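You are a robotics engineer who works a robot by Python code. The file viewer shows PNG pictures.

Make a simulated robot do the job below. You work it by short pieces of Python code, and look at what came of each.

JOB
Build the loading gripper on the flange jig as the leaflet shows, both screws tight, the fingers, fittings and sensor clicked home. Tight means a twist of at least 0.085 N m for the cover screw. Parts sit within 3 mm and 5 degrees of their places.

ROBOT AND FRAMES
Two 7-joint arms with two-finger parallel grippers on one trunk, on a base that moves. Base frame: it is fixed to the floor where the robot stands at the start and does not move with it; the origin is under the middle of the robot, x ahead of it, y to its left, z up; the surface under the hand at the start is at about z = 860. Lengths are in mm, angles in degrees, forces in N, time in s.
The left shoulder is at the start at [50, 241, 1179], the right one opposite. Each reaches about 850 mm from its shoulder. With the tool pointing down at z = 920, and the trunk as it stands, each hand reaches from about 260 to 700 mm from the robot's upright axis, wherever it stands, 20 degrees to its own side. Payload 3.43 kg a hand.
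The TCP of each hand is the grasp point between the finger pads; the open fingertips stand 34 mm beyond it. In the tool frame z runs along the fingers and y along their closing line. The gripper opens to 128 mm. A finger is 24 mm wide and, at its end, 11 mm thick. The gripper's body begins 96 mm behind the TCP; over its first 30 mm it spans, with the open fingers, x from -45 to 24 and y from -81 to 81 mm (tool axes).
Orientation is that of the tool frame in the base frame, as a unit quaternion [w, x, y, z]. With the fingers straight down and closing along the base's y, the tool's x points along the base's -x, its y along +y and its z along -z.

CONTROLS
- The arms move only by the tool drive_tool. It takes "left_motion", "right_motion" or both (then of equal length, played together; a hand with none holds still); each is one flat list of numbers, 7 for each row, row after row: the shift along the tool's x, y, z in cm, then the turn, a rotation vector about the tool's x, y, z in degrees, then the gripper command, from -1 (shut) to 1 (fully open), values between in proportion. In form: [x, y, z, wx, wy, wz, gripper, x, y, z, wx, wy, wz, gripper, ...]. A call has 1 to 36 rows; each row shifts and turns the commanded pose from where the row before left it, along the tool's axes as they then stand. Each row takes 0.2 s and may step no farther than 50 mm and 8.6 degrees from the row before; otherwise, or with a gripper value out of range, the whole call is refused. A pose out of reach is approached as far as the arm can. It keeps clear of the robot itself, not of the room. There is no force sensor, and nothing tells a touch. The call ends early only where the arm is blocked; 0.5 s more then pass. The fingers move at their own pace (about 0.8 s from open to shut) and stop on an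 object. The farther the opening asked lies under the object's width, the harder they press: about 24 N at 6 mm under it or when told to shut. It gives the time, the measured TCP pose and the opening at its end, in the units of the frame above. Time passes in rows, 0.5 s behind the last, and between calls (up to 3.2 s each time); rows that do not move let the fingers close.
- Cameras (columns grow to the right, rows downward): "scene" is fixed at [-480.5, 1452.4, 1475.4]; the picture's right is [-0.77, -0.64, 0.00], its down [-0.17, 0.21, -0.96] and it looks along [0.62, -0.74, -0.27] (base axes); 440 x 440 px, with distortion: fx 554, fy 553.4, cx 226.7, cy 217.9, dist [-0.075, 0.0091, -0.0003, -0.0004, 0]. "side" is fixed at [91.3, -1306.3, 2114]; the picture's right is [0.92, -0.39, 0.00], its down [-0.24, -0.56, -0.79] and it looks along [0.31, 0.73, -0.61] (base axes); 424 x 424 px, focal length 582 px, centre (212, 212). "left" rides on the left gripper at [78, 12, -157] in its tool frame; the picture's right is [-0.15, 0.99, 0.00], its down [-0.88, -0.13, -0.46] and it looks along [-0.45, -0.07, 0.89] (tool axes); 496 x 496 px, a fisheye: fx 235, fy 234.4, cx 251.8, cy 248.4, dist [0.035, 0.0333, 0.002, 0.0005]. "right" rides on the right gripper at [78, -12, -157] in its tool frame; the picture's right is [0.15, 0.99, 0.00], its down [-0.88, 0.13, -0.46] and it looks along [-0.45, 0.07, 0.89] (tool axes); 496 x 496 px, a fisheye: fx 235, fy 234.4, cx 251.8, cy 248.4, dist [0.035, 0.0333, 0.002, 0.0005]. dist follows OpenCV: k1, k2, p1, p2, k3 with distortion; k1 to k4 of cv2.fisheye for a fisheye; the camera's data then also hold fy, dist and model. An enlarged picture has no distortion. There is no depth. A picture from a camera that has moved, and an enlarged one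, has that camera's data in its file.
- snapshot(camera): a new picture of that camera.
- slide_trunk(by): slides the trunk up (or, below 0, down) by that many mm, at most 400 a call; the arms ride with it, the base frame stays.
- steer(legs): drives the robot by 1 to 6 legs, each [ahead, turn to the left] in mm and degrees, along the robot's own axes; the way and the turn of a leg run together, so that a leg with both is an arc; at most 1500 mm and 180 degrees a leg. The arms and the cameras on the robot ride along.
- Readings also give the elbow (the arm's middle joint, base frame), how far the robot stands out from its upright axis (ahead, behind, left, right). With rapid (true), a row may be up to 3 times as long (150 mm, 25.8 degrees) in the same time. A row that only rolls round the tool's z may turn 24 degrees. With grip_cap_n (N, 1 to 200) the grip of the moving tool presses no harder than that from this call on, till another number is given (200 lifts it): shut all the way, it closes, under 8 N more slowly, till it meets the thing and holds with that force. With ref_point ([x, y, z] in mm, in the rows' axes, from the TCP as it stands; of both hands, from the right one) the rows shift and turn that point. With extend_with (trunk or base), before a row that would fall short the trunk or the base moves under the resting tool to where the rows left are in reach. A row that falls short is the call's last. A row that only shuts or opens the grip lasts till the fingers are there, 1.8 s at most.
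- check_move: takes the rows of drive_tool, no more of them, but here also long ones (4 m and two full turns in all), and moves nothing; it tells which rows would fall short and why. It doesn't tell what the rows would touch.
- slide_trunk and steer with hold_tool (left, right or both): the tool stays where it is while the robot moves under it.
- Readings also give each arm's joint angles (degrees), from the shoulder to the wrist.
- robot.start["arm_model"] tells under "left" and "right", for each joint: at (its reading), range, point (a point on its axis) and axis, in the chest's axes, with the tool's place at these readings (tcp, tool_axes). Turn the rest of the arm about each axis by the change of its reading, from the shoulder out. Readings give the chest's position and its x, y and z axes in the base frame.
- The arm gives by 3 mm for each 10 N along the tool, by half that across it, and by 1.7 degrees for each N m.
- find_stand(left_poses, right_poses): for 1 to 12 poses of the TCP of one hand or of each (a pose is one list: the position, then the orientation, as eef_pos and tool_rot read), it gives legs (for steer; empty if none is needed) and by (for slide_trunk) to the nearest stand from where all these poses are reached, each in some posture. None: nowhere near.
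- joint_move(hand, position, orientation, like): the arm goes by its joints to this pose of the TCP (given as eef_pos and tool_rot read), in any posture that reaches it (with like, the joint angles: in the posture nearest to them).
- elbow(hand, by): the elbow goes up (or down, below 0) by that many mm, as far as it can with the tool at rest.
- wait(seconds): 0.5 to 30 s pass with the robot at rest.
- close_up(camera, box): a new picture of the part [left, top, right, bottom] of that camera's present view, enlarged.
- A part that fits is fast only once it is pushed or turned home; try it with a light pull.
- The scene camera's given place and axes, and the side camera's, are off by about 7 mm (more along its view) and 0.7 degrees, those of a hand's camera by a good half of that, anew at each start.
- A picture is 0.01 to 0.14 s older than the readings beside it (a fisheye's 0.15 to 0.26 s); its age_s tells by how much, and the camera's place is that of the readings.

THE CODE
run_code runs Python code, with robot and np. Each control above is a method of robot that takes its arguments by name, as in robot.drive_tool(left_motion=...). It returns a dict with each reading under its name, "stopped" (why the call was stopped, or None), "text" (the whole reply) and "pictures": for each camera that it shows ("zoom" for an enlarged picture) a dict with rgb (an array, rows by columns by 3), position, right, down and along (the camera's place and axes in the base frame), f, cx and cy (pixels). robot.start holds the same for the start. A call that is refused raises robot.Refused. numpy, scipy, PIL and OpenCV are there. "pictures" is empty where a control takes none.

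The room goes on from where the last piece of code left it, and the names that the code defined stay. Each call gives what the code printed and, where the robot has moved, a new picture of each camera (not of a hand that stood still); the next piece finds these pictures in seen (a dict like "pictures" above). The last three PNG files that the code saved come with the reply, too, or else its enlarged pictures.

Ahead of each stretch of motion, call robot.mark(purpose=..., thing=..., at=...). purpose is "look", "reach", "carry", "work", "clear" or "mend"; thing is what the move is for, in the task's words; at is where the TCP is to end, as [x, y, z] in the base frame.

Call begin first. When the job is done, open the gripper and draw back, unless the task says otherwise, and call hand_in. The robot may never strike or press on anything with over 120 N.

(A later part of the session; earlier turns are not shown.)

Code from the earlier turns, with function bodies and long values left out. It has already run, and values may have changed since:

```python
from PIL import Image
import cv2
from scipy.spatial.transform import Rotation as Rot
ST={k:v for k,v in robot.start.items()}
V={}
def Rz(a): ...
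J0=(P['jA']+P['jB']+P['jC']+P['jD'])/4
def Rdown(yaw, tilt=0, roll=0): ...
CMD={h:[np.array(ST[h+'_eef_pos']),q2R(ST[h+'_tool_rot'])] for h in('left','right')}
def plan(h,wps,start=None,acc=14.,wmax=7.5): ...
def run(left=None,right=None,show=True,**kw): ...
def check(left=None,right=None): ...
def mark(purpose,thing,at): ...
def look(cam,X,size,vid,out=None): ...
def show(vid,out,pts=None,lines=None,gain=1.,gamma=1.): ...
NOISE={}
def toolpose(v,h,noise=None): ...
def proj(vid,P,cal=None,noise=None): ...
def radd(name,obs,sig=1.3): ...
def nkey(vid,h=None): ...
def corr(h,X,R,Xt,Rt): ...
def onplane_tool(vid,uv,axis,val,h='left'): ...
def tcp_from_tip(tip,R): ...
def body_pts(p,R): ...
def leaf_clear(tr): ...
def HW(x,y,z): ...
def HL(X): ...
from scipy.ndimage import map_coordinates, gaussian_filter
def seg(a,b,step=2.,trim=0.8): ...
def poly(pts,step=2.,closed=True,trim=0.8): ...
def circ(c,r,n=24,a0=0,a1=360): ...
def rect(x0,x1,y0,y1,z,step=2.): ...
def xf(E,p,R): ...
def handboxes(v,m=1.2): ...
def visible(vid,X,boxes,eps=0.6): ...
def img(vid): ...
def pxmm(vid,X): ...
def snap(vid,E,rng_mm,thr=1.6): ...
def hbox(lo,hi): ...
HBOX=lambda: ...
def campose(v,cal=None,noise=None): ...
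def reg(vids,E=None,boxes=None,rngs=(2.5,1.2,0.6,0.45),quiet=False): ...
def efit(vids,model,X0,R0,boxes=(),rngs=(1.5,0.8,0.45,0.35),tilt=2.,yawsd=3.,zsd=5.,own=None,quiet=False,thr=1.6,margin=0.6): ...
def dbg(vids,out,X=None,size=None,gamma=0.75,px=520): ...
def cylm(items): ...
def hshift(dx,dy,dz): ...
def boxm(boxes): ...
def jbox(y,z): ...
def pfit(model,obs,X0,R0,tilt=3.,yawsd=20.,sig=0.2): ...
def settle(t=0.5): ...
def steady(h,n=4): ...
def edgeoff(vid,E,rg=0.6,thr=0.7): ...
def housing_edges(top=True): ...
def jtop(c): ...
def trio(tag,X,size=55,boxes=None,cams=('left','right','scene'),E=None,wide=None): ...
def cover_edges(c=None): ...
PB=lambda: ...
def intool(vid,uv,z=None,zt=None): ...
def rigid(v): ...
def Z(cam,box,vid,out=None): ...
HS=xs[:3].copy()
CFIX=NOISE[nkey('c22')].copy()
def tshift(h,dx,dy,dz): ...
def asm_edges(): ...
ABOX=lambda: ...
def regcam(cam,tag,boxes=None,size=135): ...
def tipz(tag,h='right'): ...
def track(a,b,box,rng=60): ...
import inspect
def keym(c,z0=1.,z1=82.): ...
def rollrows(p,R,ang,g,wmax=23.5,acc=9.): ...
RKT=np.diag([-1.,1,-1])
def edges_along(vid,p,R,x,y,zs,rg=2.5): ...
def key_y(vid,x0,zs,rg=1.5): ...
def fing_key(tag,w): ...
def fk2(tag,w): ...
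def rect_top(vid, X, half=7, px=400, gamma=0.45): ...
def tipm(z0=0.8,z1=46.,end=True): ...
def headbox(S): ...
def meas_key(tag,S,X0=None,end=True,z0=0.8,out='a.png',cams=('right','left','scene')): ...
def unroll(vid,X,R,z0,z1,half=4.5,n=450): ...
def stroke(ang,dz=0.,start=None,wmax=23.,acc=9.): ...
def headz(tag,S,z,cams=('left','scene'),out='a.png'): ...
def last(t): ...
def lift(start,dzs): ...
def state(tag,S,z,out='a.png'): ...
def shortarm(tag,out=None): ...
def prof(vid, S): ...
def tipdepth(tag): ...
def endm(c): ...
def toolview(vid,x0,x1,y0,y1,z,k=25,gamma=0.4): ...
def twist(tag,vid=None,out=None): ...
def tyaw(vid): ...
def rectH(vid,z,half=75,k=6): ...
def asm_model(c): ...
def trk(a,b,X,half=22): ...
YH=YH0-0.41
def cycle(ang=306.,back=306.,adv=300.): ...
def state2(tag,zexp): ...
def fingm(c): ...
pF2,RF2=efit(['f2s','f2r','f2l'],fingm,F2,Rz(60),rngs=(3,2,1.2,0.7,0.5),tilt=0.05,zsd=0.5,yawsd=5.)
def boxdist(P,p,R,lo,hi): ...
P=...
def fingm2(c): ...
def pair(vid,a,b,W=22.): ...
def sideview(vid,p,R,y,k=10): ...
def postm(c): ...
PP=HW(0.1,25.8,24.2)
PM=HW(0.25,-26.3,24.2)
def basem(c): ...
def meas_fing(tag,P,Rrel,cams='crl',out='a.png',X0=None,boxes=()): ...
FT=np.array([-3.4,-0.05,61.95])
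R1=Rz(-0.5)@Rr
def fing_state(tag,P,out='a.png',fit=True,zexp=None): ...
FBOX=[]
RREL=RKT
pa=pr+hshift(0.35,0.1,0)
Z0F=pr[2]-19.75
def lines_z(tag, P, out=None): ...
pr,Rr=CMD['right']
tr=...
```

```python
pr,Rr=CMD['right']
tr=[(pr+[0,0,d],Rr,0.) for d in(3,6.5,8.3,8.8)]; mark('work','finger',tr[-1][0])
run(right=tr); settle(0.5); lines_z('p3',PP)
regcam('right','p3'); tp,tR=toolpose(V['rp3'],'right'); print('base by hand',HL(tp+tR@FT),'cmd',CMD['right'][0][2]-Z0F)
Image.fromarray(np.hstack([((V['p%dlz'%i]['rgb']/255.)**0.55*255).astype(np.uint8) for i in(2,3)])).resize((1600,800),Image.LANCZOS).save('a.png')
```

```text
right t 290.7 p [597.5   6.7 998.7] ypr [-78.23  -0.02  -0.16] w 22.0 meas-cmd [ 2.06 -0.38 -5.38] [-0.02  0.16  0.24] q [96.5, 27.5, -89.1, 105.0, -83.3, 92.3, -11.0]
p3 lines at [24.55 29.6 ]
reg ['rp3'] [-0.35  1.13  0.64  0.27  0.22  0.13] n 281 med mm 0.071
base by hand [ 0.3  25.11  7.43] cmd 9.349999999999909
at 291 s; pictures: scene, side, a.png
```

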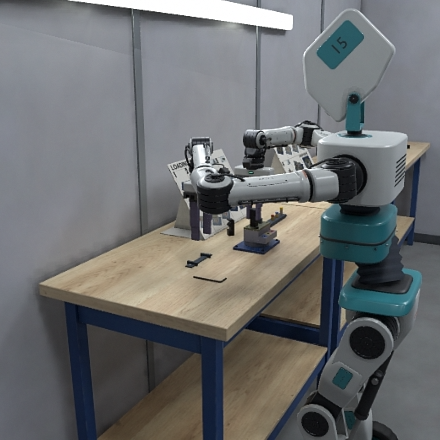

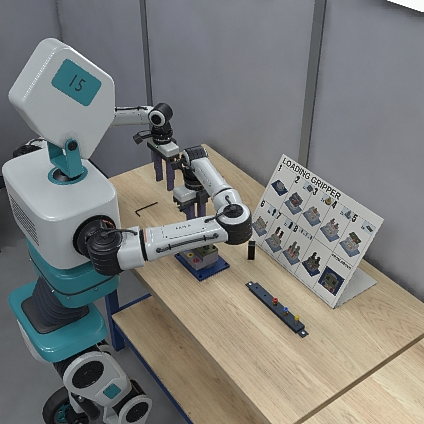

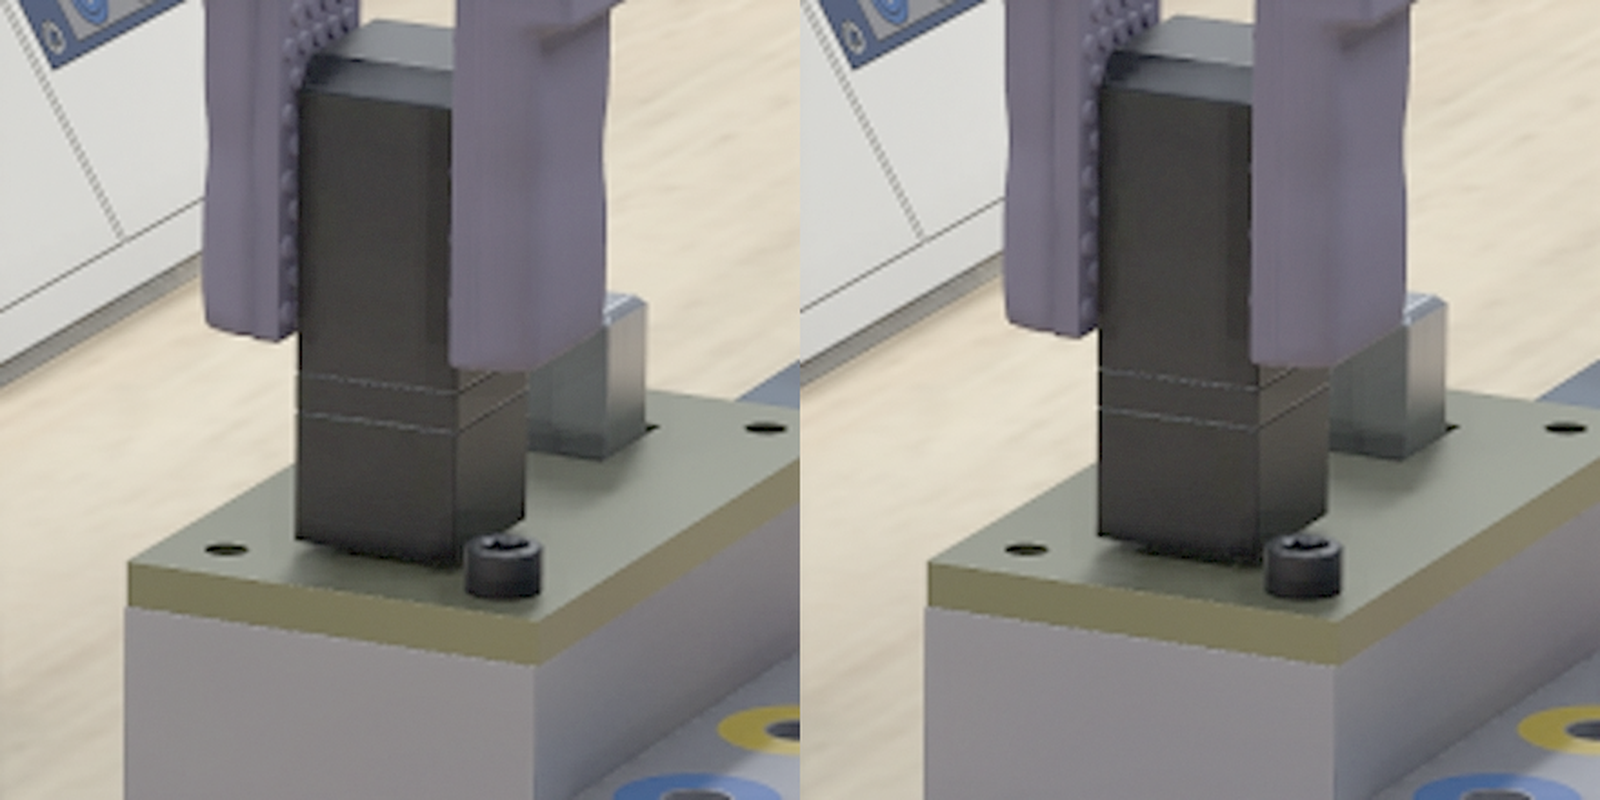

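```python
pr,Rr=CMD['right']
tr=[(pr+[0,0,d],Rr,0.) for d in(0.7,1.1)]
run(right=tr); settle(0.5); lines_z('p4',PP)
regcam('right','p4'); tp,tR=toolpose(V['rp4'],'right'); print('base by hand',HL(tp+tR@FT),'cmd',CMD['right'][0][2]-Z0F)
for nm,X_ in(('cover corner -x+y',HW(-28,50,6)),('cover +x+y',HW(28,50,6)),('finger',PP+hshift(11,11,2))): print(nm,trk('p2lz','p4lz',X_,40))
Image.fromarray(np.hstack([((V['p%dlz'%i]['rgb']/255.)**0.55*255).astype(np.uint8) for i in(2,4)])).resize((1600,800),Image.LANCZOS).save('a.png')
```

```text
right t 291.7 p [597.5   6.7 998.8] ypr [-78.23  -0.02  -0.16] w 22.0 meas-cmd [ 2.06 -0.38 -6.38] [-0.02  0.16  0.24] q [96.5, 27.5, -89.1, 105.0, -83.3, 92.3, -11.0]
p4 lines at [24.65 29.65]
reg ['rp4'] [-0.32  1.16  0.55  0.23  0.18  0.15] n 280 med mm 0.071
base by hand [ 0.31 25.09  7.43] cmd 10.449999999999932
cover corner -x+y (array([-0.01, -0.01]), 1.0)
cover +x+y (array([-0., -0.]), 1.0)
finger (array([ 0.14, -0.43]), 0.99)
at 292 s; pictures: scene, side, a.png
```

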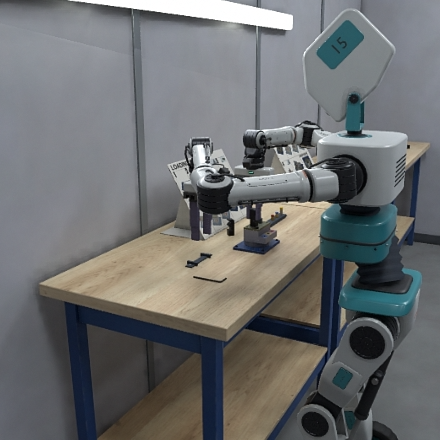

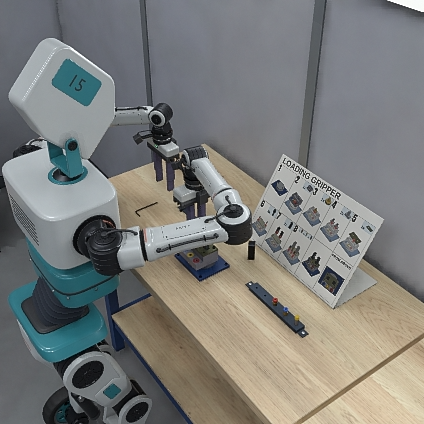

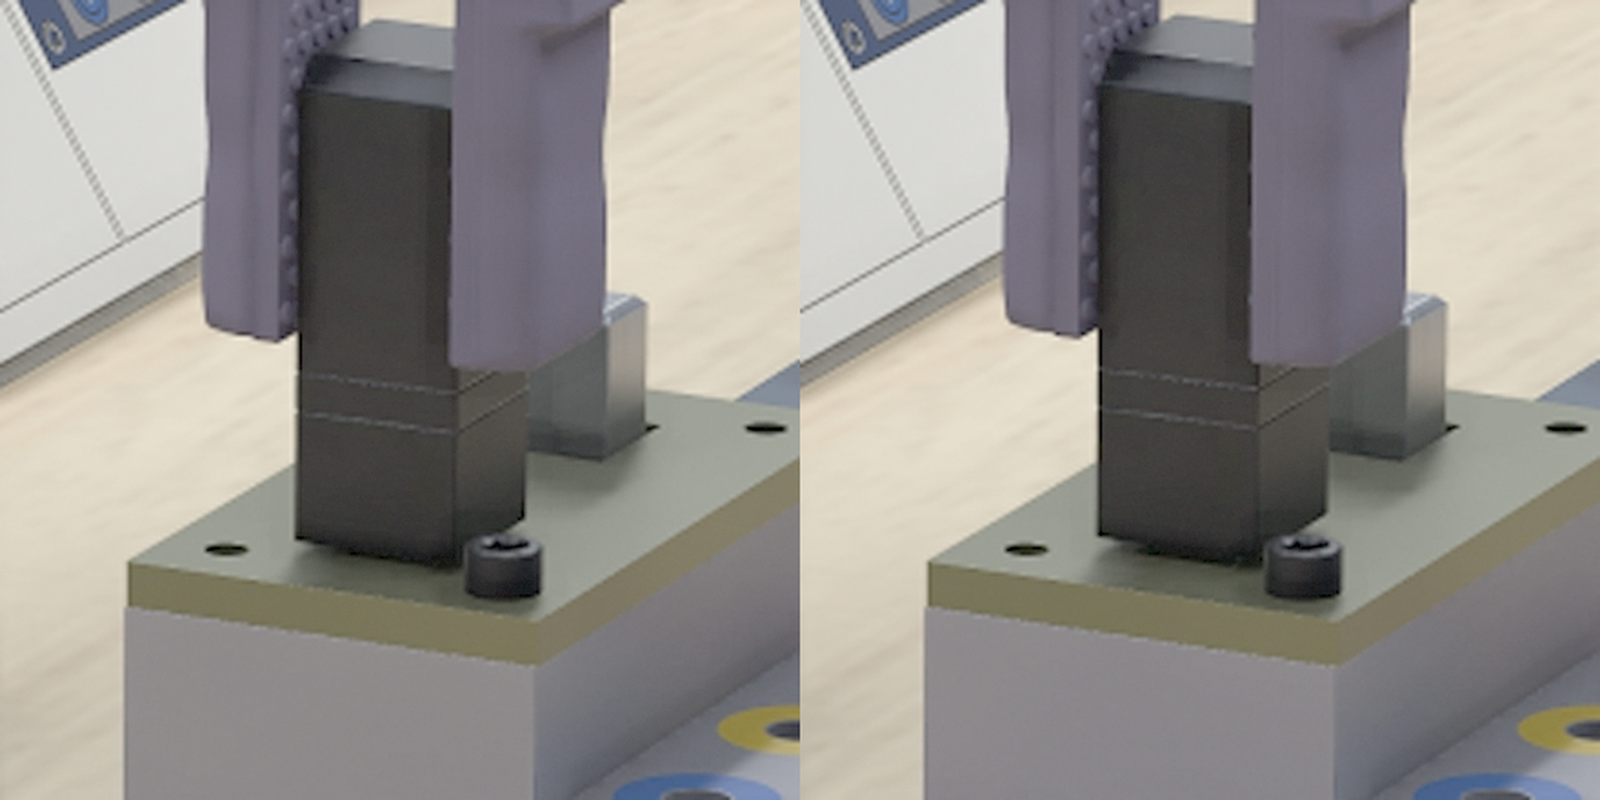

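```python
pr,Rr=CMD['right']; pr1=pr+[0,0,-2.5]
yF2=60.6; RG=Rdown(yF2-180); nd=Rz(yF2)[:,0]
pG=np.array([755.9,-63.9,859.4+62+1.3])-2.5*nd-[1.0,0.3,0]
e1=pr1+hshift(2,-34,12)
t2=plan('right',[dict(p=e1,v=24,r=12),dict(p=pG+[0,0,62],R=RG,v=42,r=28),dict(p=pG,v=22)],start=(pr1,Rr),wmax=8.2)
tr=[(pr1,Rr,0.)]+[(pr1,Rr,40.)]*3+[(p,R,40.) for p,R,g in t2]
fp=np.array([[x,y,z] for x in(-12,0,12) for y in(-31,-20,20,31) for z in(34,15,0)])
def clear(tr,boxes,fp=fp):
    return [round(min(boxdist(fp@R.T+p,*b) for b in boxes)) for p,R,g in tr]
F1BOX=(HW(0.1,25.8,7),Rz(YH),np.array([-11,-12,0]),np.array([11,11,61.5]))
print(clear(tr,[F1BOX,hbox((-6,-32,0),(6,-20,24.2)),hbox((-54,-50,-42),(28,50,12))]),leaf_clear(tr))
r=check(right=tr)
if 'every row' in r['text']:
    mark('reach','finger',pG)
    run(right=tr); steady('right'); FBOX=[F1BOX]
    regcam('right','g3',boxes=FBOX); regcam('left','g3',boxes=FBOX); regcam('scene','g3')
    for cam,k in(('scene','c'),('right','r'),('left','l')): look(cam,pF2+[0,0,30],90,'g3'+k)
    pF2b,RF2b=efit(['g3r','g3c','g3l'],basem,np.r_[pF2[:2],859.4],Rz(yF2),rngs=(2,1.2,0.7,0.5),tilt=0.1,zsd=0.5,yawsd=5.)
    dbg(['g3r','g3c','g3l'],'a.png',gamma=0.6)
    tp,tR=toolpose(V['rg3'],'right'); RREL=np.diag([1.,-1,-1]); print('base in tool',(pF2b-tp)@tR,'rel',Rot.from_matrix((tR@RREL).T@RF2b).as_euler('ZYX',degrees=True))
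    lines_z('p5',PP)
```

```text
[7, 7, 7, 7, 8, 8, 14, 18, 26, 46, 69, 78, 80, 80, 80] 32.4
15 rows: every row is in reach
right t 295.8 p [754.  -66.5 919.8] ypr [-119.23    0.2    -0.12] w 39.7 meas-cmd [ 0.33 -0.12 -2.9 ] [-0.12  0.2   0.17] q [88.6, 30.4, -94.1, 75.0, -89.8, 85.3, -2.9]
steady after 1 [ 753.9  -66.5  919.9  175.2  -10.7 1189.  -358.    43. ]
reg ['rg3'] [ 1.49  1.34 -0.45  0.05  0.02  0.07] n 139 med mm 0.067
reg ['lg3'] [-0.78 -1.16 -0.1  -0.    0.26  0.08] n 439 med mm 0.109
efit [755.7  -63.97 858.81] H frame [140.46 -74.38 -71.77] dyaw,pitch,roll [47.21 -0.77  0.29] sd [0.04 0.06 0.07 0.28 0.18 0.17] n [112, 81, 72] med 0.087
base in tool [ 1.28 -0.95 61.09] rel [-1.64 -0.93  0.19]
p5 lines at [24.35 29.35]
at 296 s; pictures: scene, right, side, a.png
```

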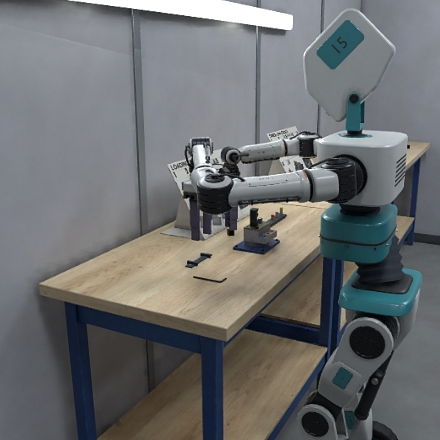

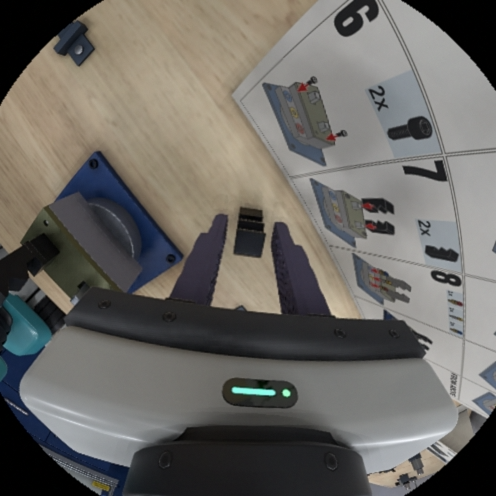

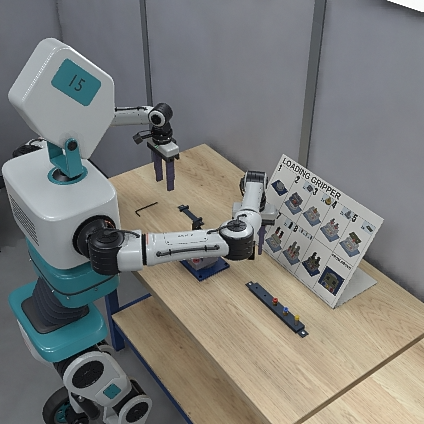

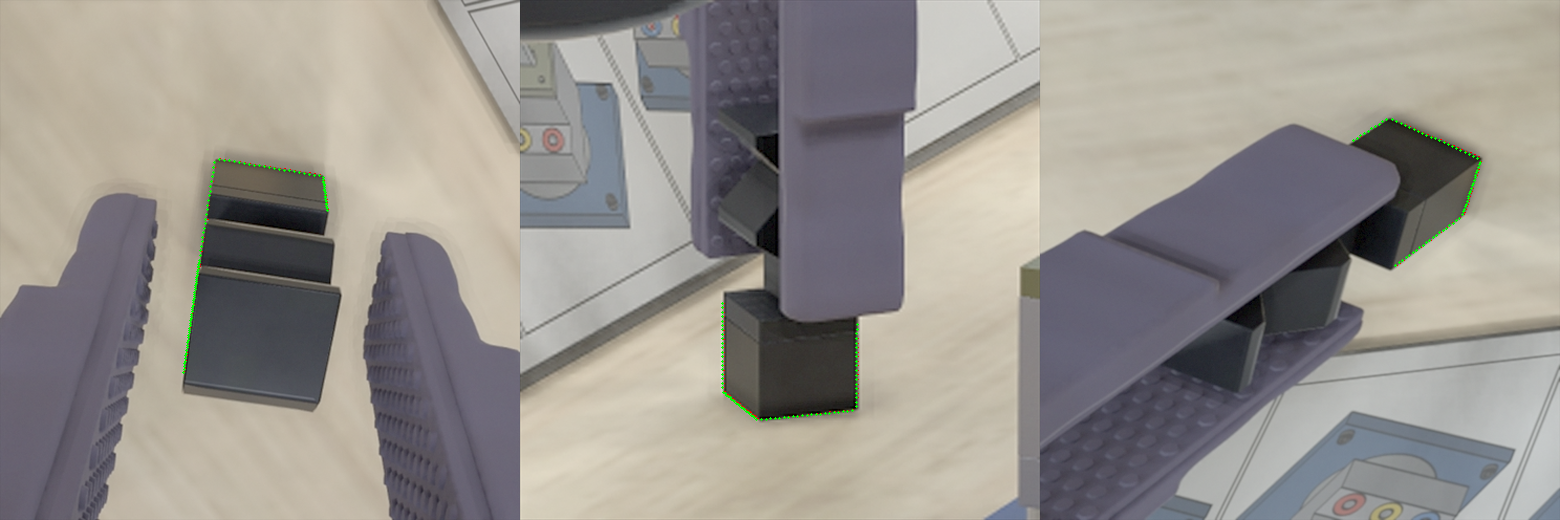

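```python
pr,Rr=CMD['right']; p1=tshift('right',0,-0.8,0); R1=Rz(-0.9)@Rr
mark('reach','finger',p1)
run(right=[(p1,R1,40.),(p1,R1,0.),(p1,R1,0.)]); settle(0.5)
regcam('right','g4',boxes=FBOX); regcam('left','g4',boxes=FBOX); regcam('scene','g4')
for cam,k in(('scene','c'),('right','r'),('left','l')): look(cam,pF2+[0,0,30],90,'g4'+k)
pF2b,RF2b=efit(['g4r','g4c','g4l'],basem,pF2b,Rz(yF2-0.8),rngs=(1.2,0.7,0.5),tilt=0.1,zsd=0.5,yawsd=5.)
tp,tR=toolpose(V['rg4'],'right'); FT=(pF2b-tp)@tR; print('FT',FT)
if 21<ST['right_grip_width']<23:
    pr,Rr=CMD['right']; RP=Rdown(YH-90-0.4); bias=np.array([1.3,1.0,-1.5])
    ph=PM+[0,0,3.7]-RP@FT-bias; fl=(ph-pr)*[1,1,0]; zt=ph[2]+9
    tr=plan('right',[dict(p=pr+[0,0,45],v=30,r=20),dict(p=np.r_[(pr+0.4*fl)[:2],zt],R=Rdown(-120+0.55*42),v=42,r=30),dict(p=np.r_[ph[:2],zt],R=RP,v=42,r=8),dict(p=ph,v=12)],wmax=8.2)
    print([HL(p+R@FT).round().tolist() for p,R,g in tr],leaf_clear(tr))
    r=check(right=tr)
    if 'every row' in r['text']:
        mark('carry','finger',ph)
        run(right=tr); steady('right')
        X,R=fing_state('n4',PM)
```

```text
right t 297.4 p [754.3 -64.3 920.1] ypr [-120.15    0.1    -0.06] w 21.8 meas-cmd [ 1.32  1.69 -2.6 ] [-0.06  0.1   0.14] q [88.7, 30.4, -94.1, 75.2, -89.8, 85.3, -1.8]
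reg ['rg4'] [ 0.73  0.26 -0.26  0.12  0.04  0.15] n 142 med mm 0.071
reg ['lg4'] [-0.78 -1.15 -0.1  -0.    0.27  0.08] n 440 med mm 0.107
efit [755.22 -63.61 858.75] H frame [140.07 -73.93 -71.83] dyaw,pitch,roll [47.22 -1.05  0.65] sd [0.05 0.07 0.08 0.37 0.12 0.27] n [49, 85, 79] med 0.12
FT [ 0.94 -0.23 61.32]
[[138.0, -75.0, -60.0], [138.0, -75.0, -39.0], [131.0, -72.0, -17.0], [113.0, -66.0, 4.0], [94.0, -60.0, 25.0], [69.0, -51.0, 37.0], [36.0, -40.0, 38.0], [11.0, -31.0, 38.0], [-1.0, -27.0, 36.0], [-1.0, -27.0, 29.0]] 37.8
10 rows: every row is in reach
right t 300.3 p [ 610.3  -48.5 1018.5] ypr [-78.23   0.07  -0.09] w 21.8 meas-cmd [ 2.65 -0.46 -2.8 ] [-0.09  0.07  0.14] q [97.0, 37.1, -85.6, 109.0, -81.8, 96.4, -16.2]
steady after 1 [ 610.6  -48.5 1018.6  174.5  -11.4 1186.3 -353.    48. ]
reg ['rn4'] [ 0.23 -0.03 -0.58  0.5   0.36  0.2 ] n 357 med mm 0.084
reg ['ln4'] [-0.16  0.34 -0.12  0.06  0.04  0.18] n 439 med mm 0.102
by hand [ 0.65 -1.1   2.25] tool rot [-0.36  0.41  0.22]
efit [609.52 -47.09 956.7 ] H frame [  1.02 -27.4   26.12] dyaw,pitch,roll [89.93 -0.27  0.18] sd [0.05 0.05 0.06 0.33 0.24 0.19] n [54, 61, 17] med 0.041
base-post [ 0.77 -1.1   1.92] tilt(H) [ 0.18 -0.28] in tool [ 0.94 -0.1  61.65]
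at 301 s; pictures: scene, right, side, a.png
```

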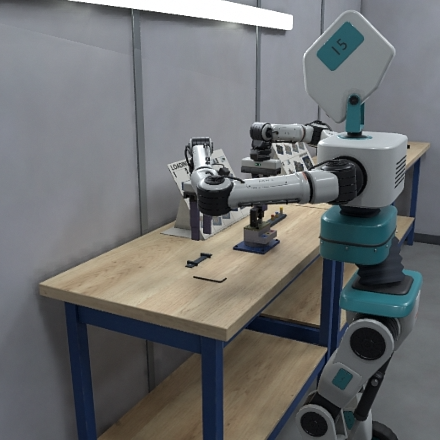

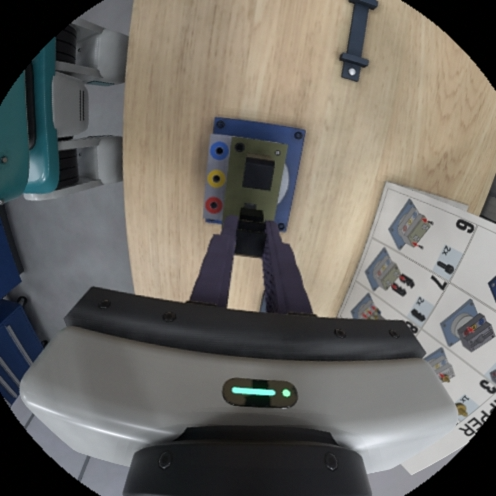

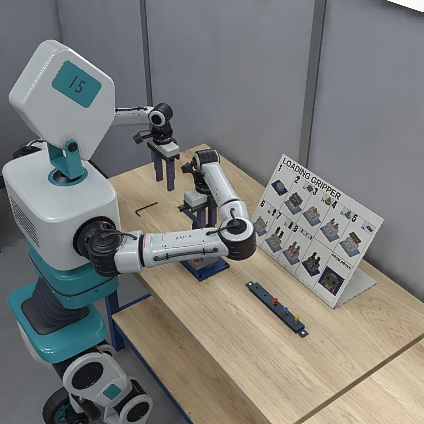

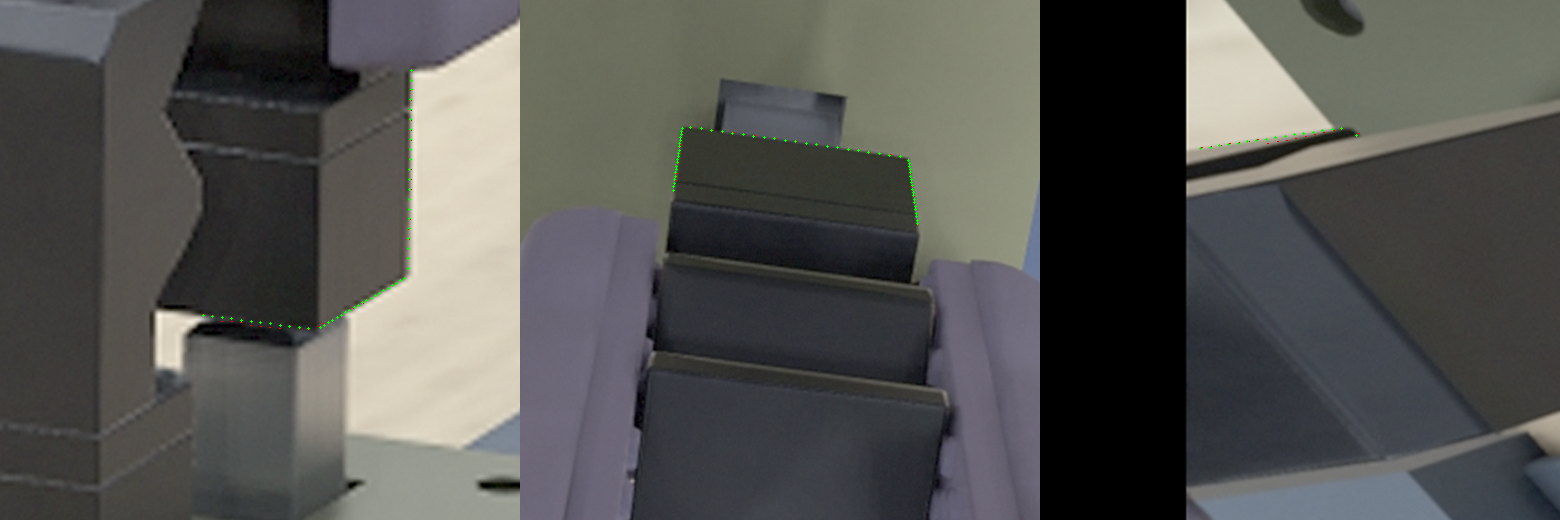

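```python
print('post now vs before (scene, mm):',trk('cb1','cg4',PM+[0,0,-4],30),trk('cb1','cg4',HW(-19,-40,6),30), V['cb1']['cx'],V['cg4']['cx'])
Image.fromarray(np.hstack([cv2.resize(V[v]['rgb'],(750,750),interpolation=cv2.INTER_CUBIC) for v in('cb1','cg4')])).save('a.png')
```

```text
post now vs before (scene, mm): (array([-0.03, -0.01]), 0.99) (array([0.01, 0.  ]), 1.0) -150.0 -150.0
at 301 s; pictures: a.png
```

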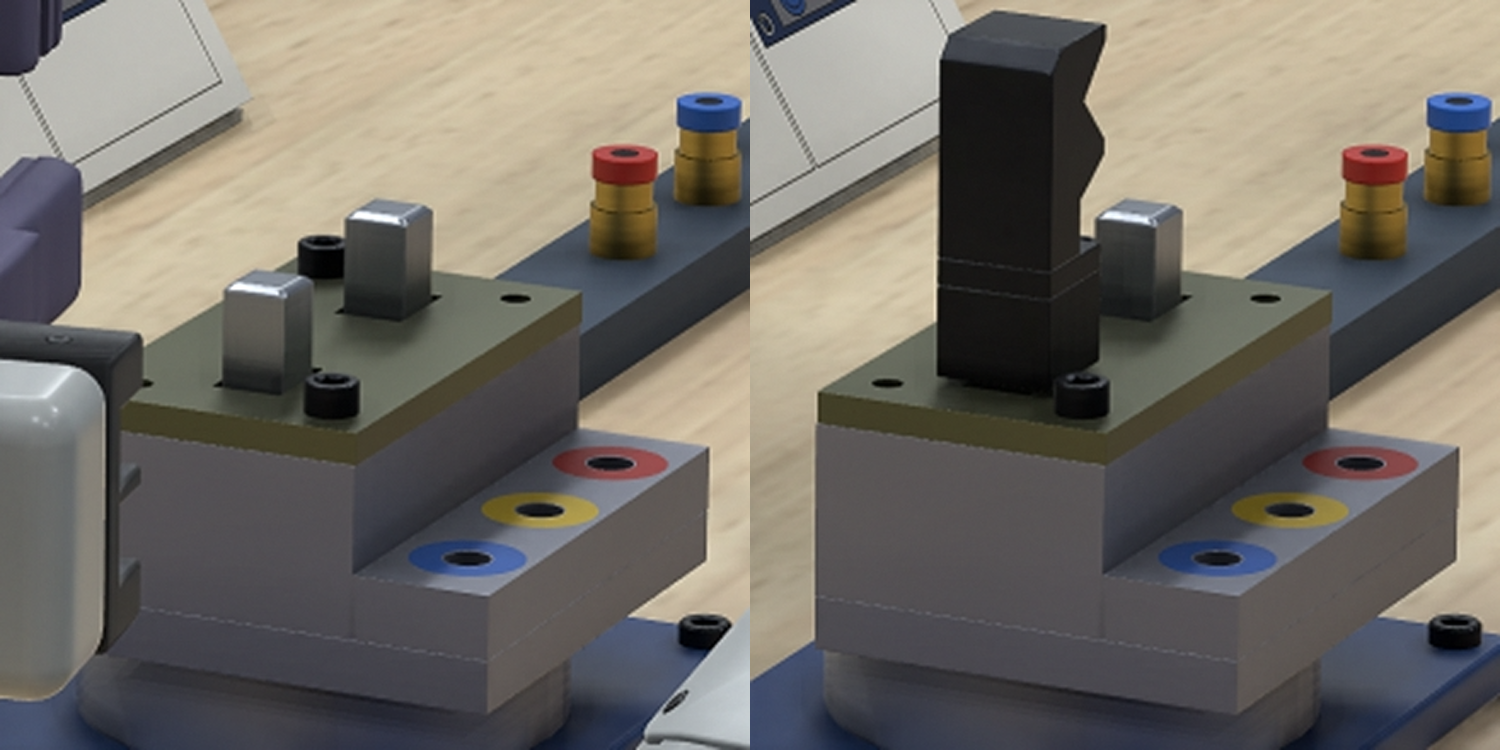

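```python
FT=np.array([0.94,-0.15,61.55])
pr,Rr=CMD['right']; R1=Rz(-0.15)@Rr; pa=pr+Rr@FT-R1@FT+hshift(-0.55,1.15,0)
tr=[(pa+[0,0,-d],R1,0.) for d in(0.4,1.6,4.1,6.3,7.1)]
mark('work','finger',tr[-1][0])
run(right=tr); settle(0.5)
X,R=fing_state('n5',PM); d=(X-PM)@Rz(YH)
if d[2]<-4:
    pr,Rr=CMD['right']; pa=pr-hshift(0.6*d[0],0.6*d[1],0); Z0F=pr[2]-(24.2+d[2]); D=24.2+d[2]-7.1
    tr=[(pa+[0,0,-x],Rr,0.) for x in(2,5.5,9,D-0.5,D+1.8,D+3.8,D+5.2)]
    mark('work','finger',tr[-1][0]); run(right=tr); settle(0.5)
    regcam('right','p6',boxes=FBOX); tp,tR=toolpose(V['rp6'],'right'); print('base by hand',HL(tp+tR@FT),'cmd',CMD['right'][0][2]-Z0F)
    look('scene',HW(0,0,25),90,'p6c','b.png')
```

```text
right t 302.2 p [ 609.2  -46.  1012.5] ypr [-78.23   0.09   0.07] w 21.8 meas-cmd [ 2.33  1.03 -1.7 ] [-0.07 -0.09  0.29] q [96.3, 37.0, -86.0, 109.3, -82.6, 95.8, -15.8]
reg ['rn5'] [ 0.74 -0.94 -0.31  0.77  0.41  0.17] n 354 med mm 0.09
reg ['ln5'] [-0.2   0.33 -0.03  0.06  0.03  0.2 ] n 439 med mm 0.096
by hand [ 0.2   0.09 -4.92] tool rot [-0.32  0.69  0.21]
efit [608.86 -46.04 949.86] H frame [  0.59 -26.24  19.28] dyaw,pitch,roll [89.87 -0.38  0.11] sd [0.05 0.05 0.06 0.36 0.26 0.19] n [54, 61, 26] med 0.041
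base-post [ 0.34  0.06 -4.92] tilt(H) [ 0.11 -0.38] in tool [ 0.91 -0.01 61.55]
right t 304.1 p [608.  -47.8 999.3] ypr [-78.23   0.09   0.07] w 21.8 meas-cmd [ 1.32 -0.69  2.48] [-0.07 -0.09  0.29] q [97.1, 37.2, -88.3, 109.6, -82.7, 93.8, -15.9]
reg ['rp6'] [ 0.97 -0.25  0.08  0.77  0.42  0.15] n 357 med mm 0.097
base by hand [  0.09 -26.19   6.97] cmd 1.900000000000091
at 305 s; pictures: scene, right, side, a.png, b.png
```

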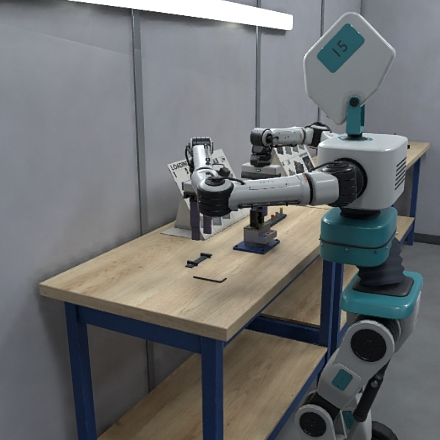

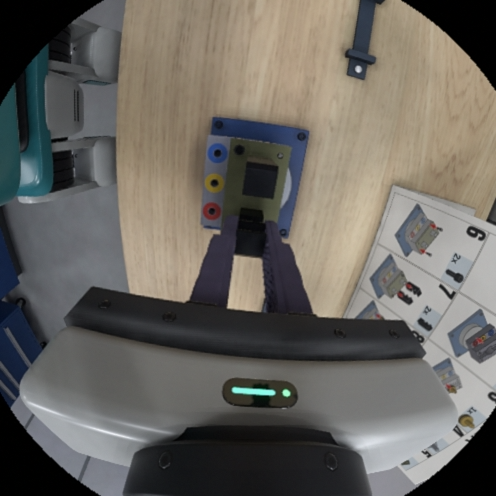

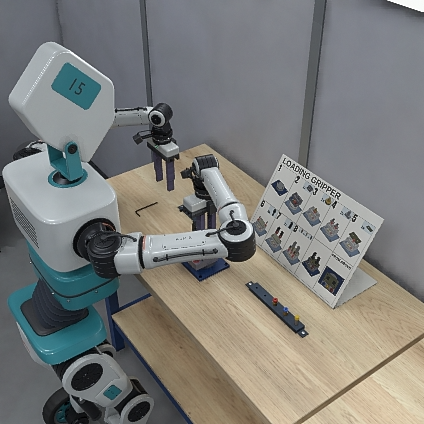

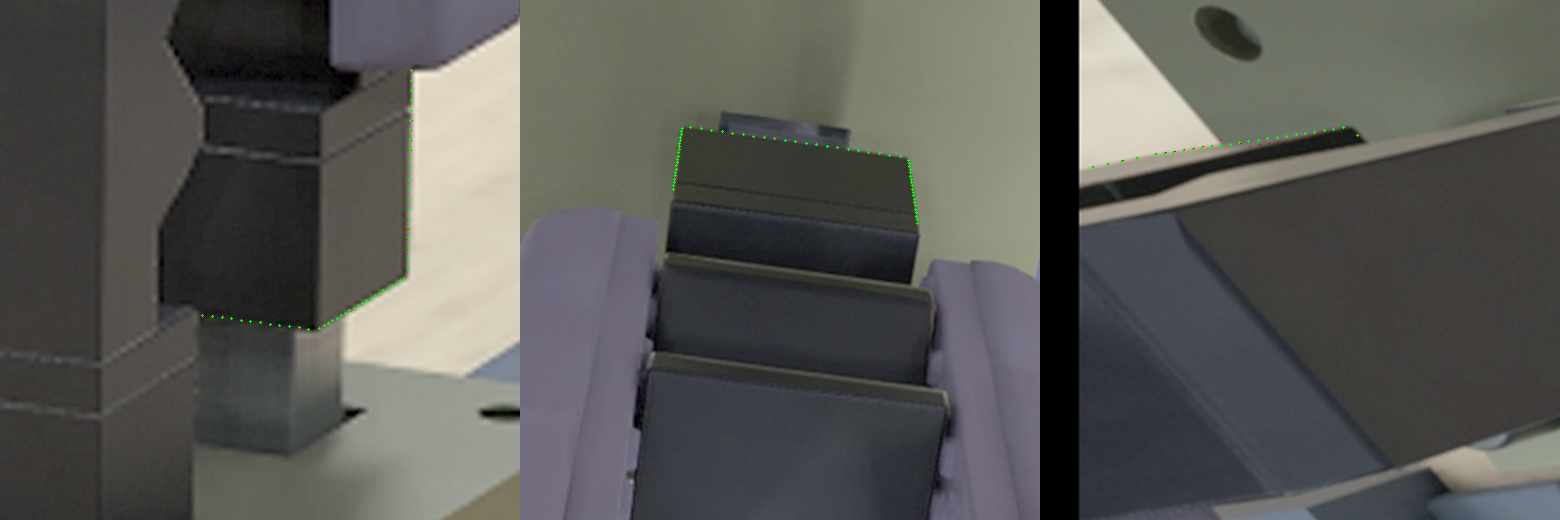

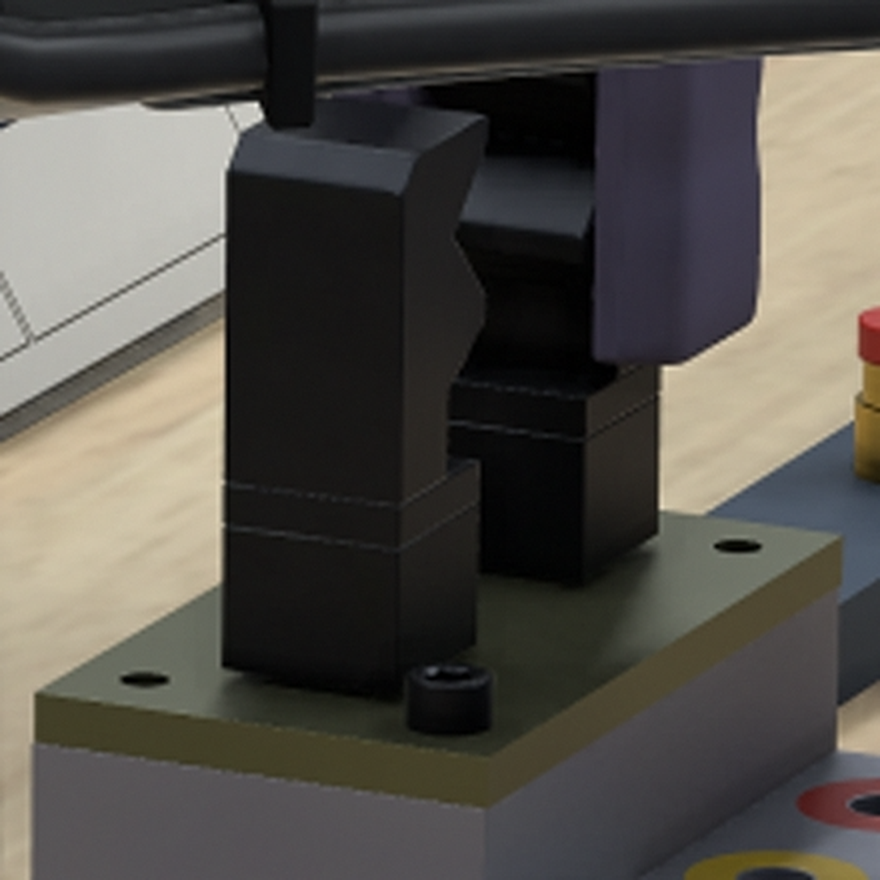

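```python
pr,Rr=CMD['right']; z0=pr[2]-Z0F
tr=[(pr+[0,0,d-z0],Rr,0.) for d in(4.5,7.8,9.6,10.3)]; mark('work','finger',tr[-1][0])
run(right=tr); settle(0.5)
regcam('right','p7',boxes=FBOX); tp,tR=toolpose(V['rp7'],'right'); print('base by hand',HL(tp+tR@FT),'cmd',CMD['right'][0][2]-Z0F)
look('scene',HW(0,0,25),90,'p7c')
for nm,X_ in(('cover',HW(-28,-50,6)),('finger',PM+hshift(-11,11,2))): print(nm,trk('p6c','p7c',X_,40))
print(P['red'],P['blue'],P['yel'])
look('scene',P['blue']+[0,0,-8],90,'q0c','a.png'); look('side',P['blue']+[0,0,-8],120,'q0s','b.png'); NOISE[nkey('q0c')]=CFIX.copy()
```

```text
right t 305.5 p [608.1 -47.9 999.7] ypr [-78.23   0.07  -0.09] w 21.8 meas-cmd [ 1.42 -0.79 -5.52] [-0.09  0.07  0.29] q [97.2, 37.2, -88.2, 109.6, -82.5, 94.0, -15.9]
reg ['rp7'] [ 0.84 -0.38  0.16  0.74  0.33  0.16] n 356 med mm 0.088
base by hand [  0.04 -26.36   7.58] cmd 10.299999999999955
Traceback (most recent call last):
  File "code154", line 7, in <module>
    for nm,X_ in(('cover',HW(-28,-50,6)),('finger',PM+hshift(-11,11,2))): print(nm,trk('p6c','p7c',X_,40))
                                                                                   ~~~^^^^^^^^^^^^^^^^^^^
  File "code126", line 7, in trk
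    dx=x+f(r[y,x-1],r[y,x],r[y,x+1])-(x0-max(x0-m,0)); dy=y+f(r[y-1,x],r[y,x],r[y+1,x])-(y0-max(y0-m,0))
                           ~^^^^^^^
IndexError: index 15 is out of bounds for axis 1 with size 15
at 306 s; pictures: scene, side, 1227_zoom.png, 1229_zoom.png
```

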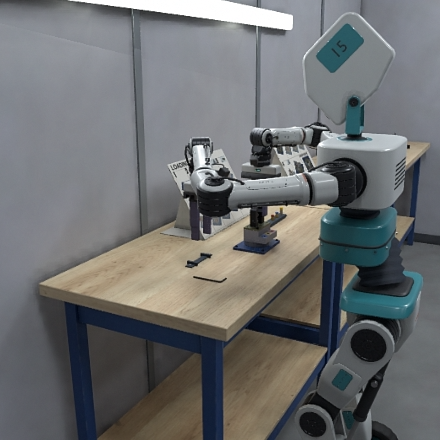

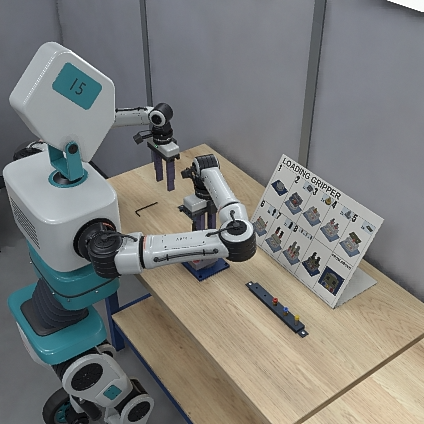

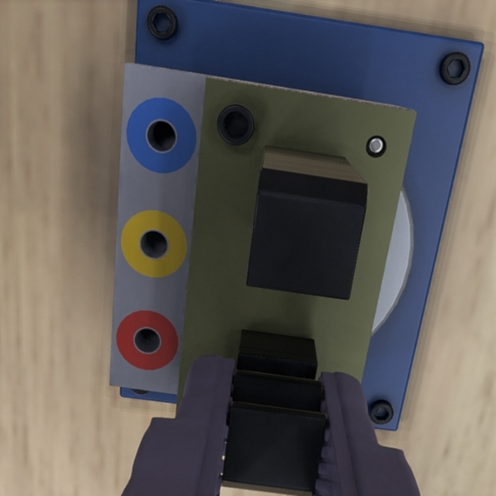

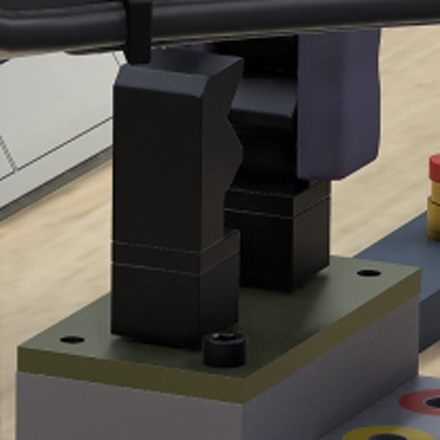

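```python
print('finger',trk('p6c','p7c',PM+hshift(-11,11,2),40),'screw',trk('p6c','p7c',HW(-19,40,10),40))
print(P['red'],P['blue'],P['yel'])
look('scene',P['blue']+[0,0,-8],90,'q0c','a.png'); look('side',P['blue']+[0,0,-8],120,'q0s','b.png'); NOISE[nkey('q0c')]=CFIX.copy()
show('q0c','a.png',pts=[P[k] for k in('red','blue','yel')])
```

```text
finger (array([ 0.07, -0.46]), 0.99) screw (array([-0., -0.]), 1.0)
Traceback (most recent call last):
  File "code155", line 3, in <module>
    print(P['red'],P['blue'],P['yel'])
          ~^^^^^^^
IndexError: only integers, slices (`:`), ellipsis (`...`), numpy.newaxis (`None`) and integer or boolean arrays are valid indices
at 306 s; pictures: none, as the robot has not moved
```

```python
FIT=dict(red=np.array([722.0,-287.2,893.25]),blue=np.array([731.9,-332.2,893.25]),yel=np.array([741.4,-377.2,903.6]))
look('scene',FIT['blue']+[0,0,-8],90,'q0c','a.png'); look('side',FIT['blue']+[0,0,-8],120,'q0s','b.png'); NOISE[nkey('q0c')]=CFIX.copy()
show('q0c','a.png',pts=list(FIT.values())); show('q0s','b.png',pts=list(FIT.values()))
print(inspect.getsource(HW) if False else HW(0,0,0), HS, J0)
```

```text
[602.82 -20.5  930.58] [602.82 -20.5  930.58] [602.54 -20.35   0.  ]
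at 306 s; pictures: a.png, b.png
```

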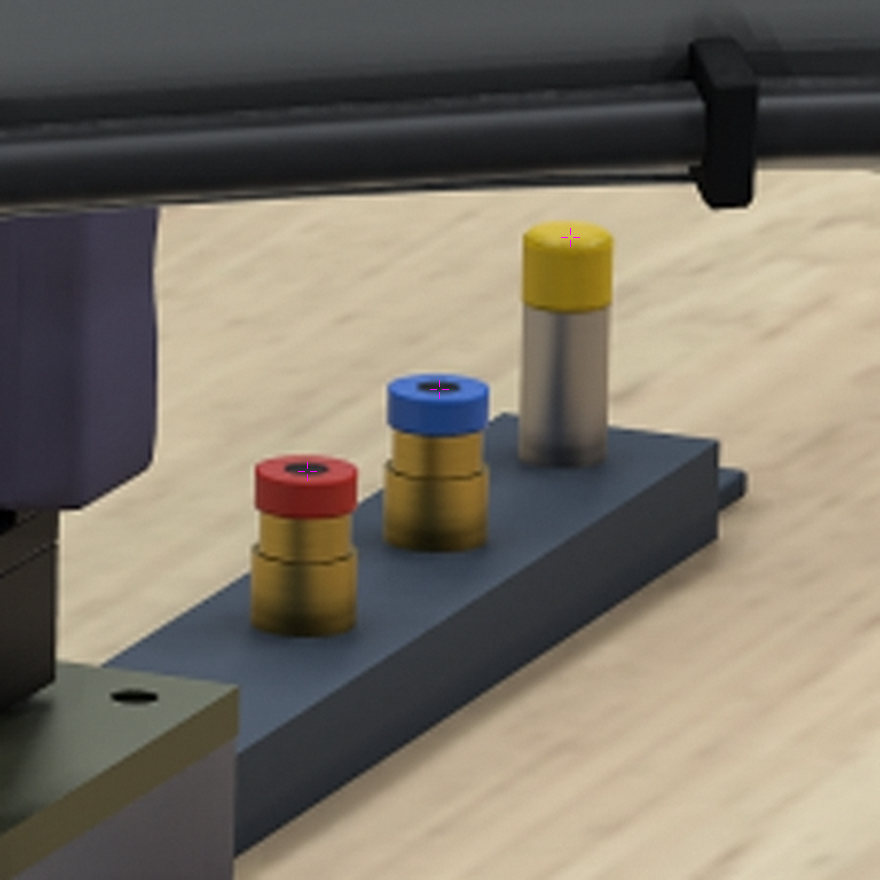

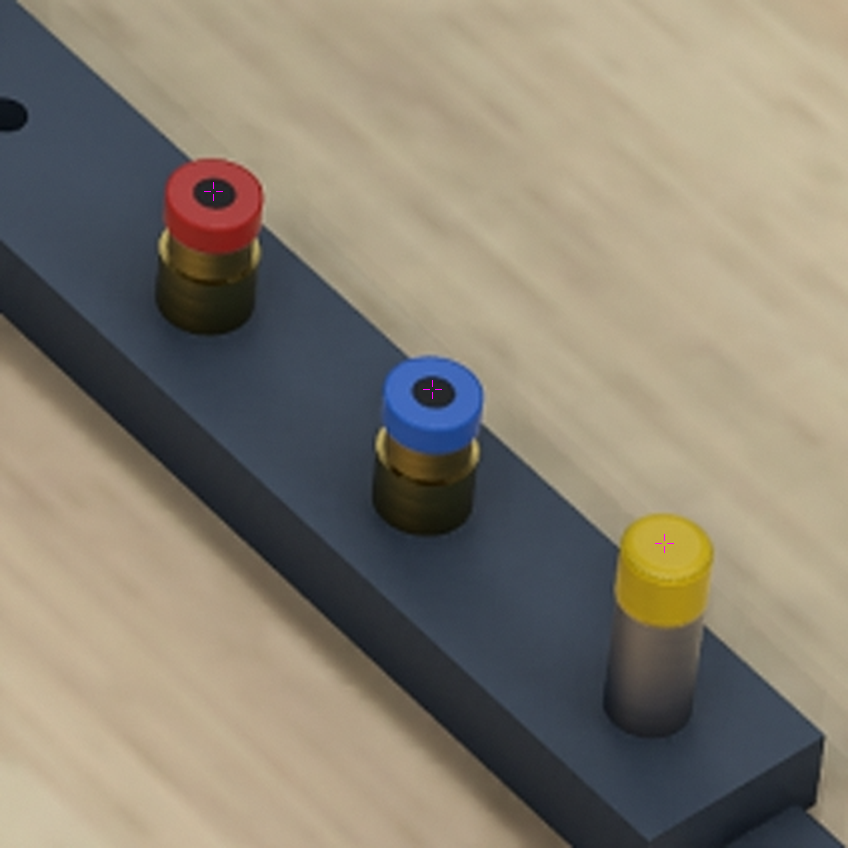

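```python
F2BOX=(HW(0.1,-26.3,7),Rz(YH),np.array([-11,-11,0]),np.array([11,12,61.5])); FBOX=[F1BOX,F2BOX]
pr,Rr=CMD['right']; pr1=pr+[0,0,-2.5]
RG=Rdown(YH); RACKZ=871.4
def grasp_pose(nm,up,bias): return np.r_[FIT[nm][:2],RACKZ+up+34]+3.*RG[:,0]-bias
pG=grasp_pose('red',3.2,np.array([1.0,1.0,-2.0]))
e1=pr1+hshift(1,-36,6)
t2=plan('right',[dict(p=e1,v=24,r=12,g=38),dict(p=pG+[0,0,52],R=RG,v=42,r=24,g=28),dict(p=pG,v=20)],start=(pr1,Rr),wmax=8.3)
tr=[(pr1,Rr,0.)]+[(pr1,Rr,38.)]*3+[(p,R,38. if i<5 else 28.) for i,(p,R,g) in enumerate(t2)]
print(clear(tr,FBOX+[hbox((-54,-50,-42),(28,50,12))]),leaf_clear(tr),[round(p[2]-34) for p,R,g in tr])
r=check(right=tr)
def fitm(kind):
    if kind=='yel': return cylm([('sil',1,21,5.95),('sil',23,31,6.1),('far',31.6,5.8),('ring',0,5.95)])
    return cylm([('sil',0.5,9.5,7.0),('sil',16.7,21.3,6.85),('far',21.7,6.75),('ring',0,7.0),('full',21.9,2.9)])
def meas_rack(tag,nm,cams='rcs'):
    NOISE[('scene',ST['time_s'])]=CFIX.copy(); regcam('right',tag,boxes=FBOX); vs=[]
    for k in cams:
        cam=dict(r='right',c='scene',s='side',l='left')[k]; look(cam,FIT[nm]+[0,0,-10],55,tag+k); vs.append(tag+k)
        if k=='c': NOISE[nkey(tag+k)]=CFIX.copy()
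    return vs
if 'every row' in r['text']:
    mark('reach','red fitting',pG)
    run(right=tr); steady('right')
    vs=meas_rack('r1','red')
    Xr,Rr_=efit(['r1r'],fitm('red'),np.r_[FIT['red'][:2],RACKZ],Rz(YH),rngs=(3,1.5,0.8,0.45),tilt=0.1,yawsd=0.01,zsd=0.3)
    tp,tR=toolpose(V['r1r'],'right'); print('in tool',(Xr-tp)@tR,'fingertip z',tp[2]-34)
    dbg(vs,'a.png',gamma=0.7)
```

```text
[7, 7, 7, 7, 7, 12, 26, 37, 49, 64, 80, 98, 117, 136, 157, 178, 197, 204, 206, 206, 206] 126.4 [969, 969, 969, 969, 970, 974, 972, 968, 964, 960, 955, 951, 947, 943, 938, 934, 930, 920, 904, 885, 877]
21 rows: every row is in reach
right t 310.7 p [ 719.9 -286.8  908.3] ypr [12.17 -0.34  0.04] w 27.8 meas-cmd [ 1.83  2.03 -2.3 ] [-0.04  0.34  0.14] q [87.3, 65.7, -92.4, 93.4, -91.2, 85.5, -151.3]
steady after 2 [ 719.9 -286.8  908.2  174.7  -12.2 1176.5 -348.    53. ]
reg ['rr1'] [-0.2  -1.92  0.31 -0.    0.07  0.  ] n 31 med mm 0.027
efit [ 722.93 -287.77  871.37] H frame [  61.77 -286.44  -59.21] dyaw,pitch,roll [ 0.   -0.6  -0.11] sd [0.13 0.06 0.29 0.1  0.33 0.01] n [74] med 0.056
in tool [-3.56  0.75 37.29] fingertip z 874.6739660225975
at 312 s; pictures: scene, right, side, a.png
```

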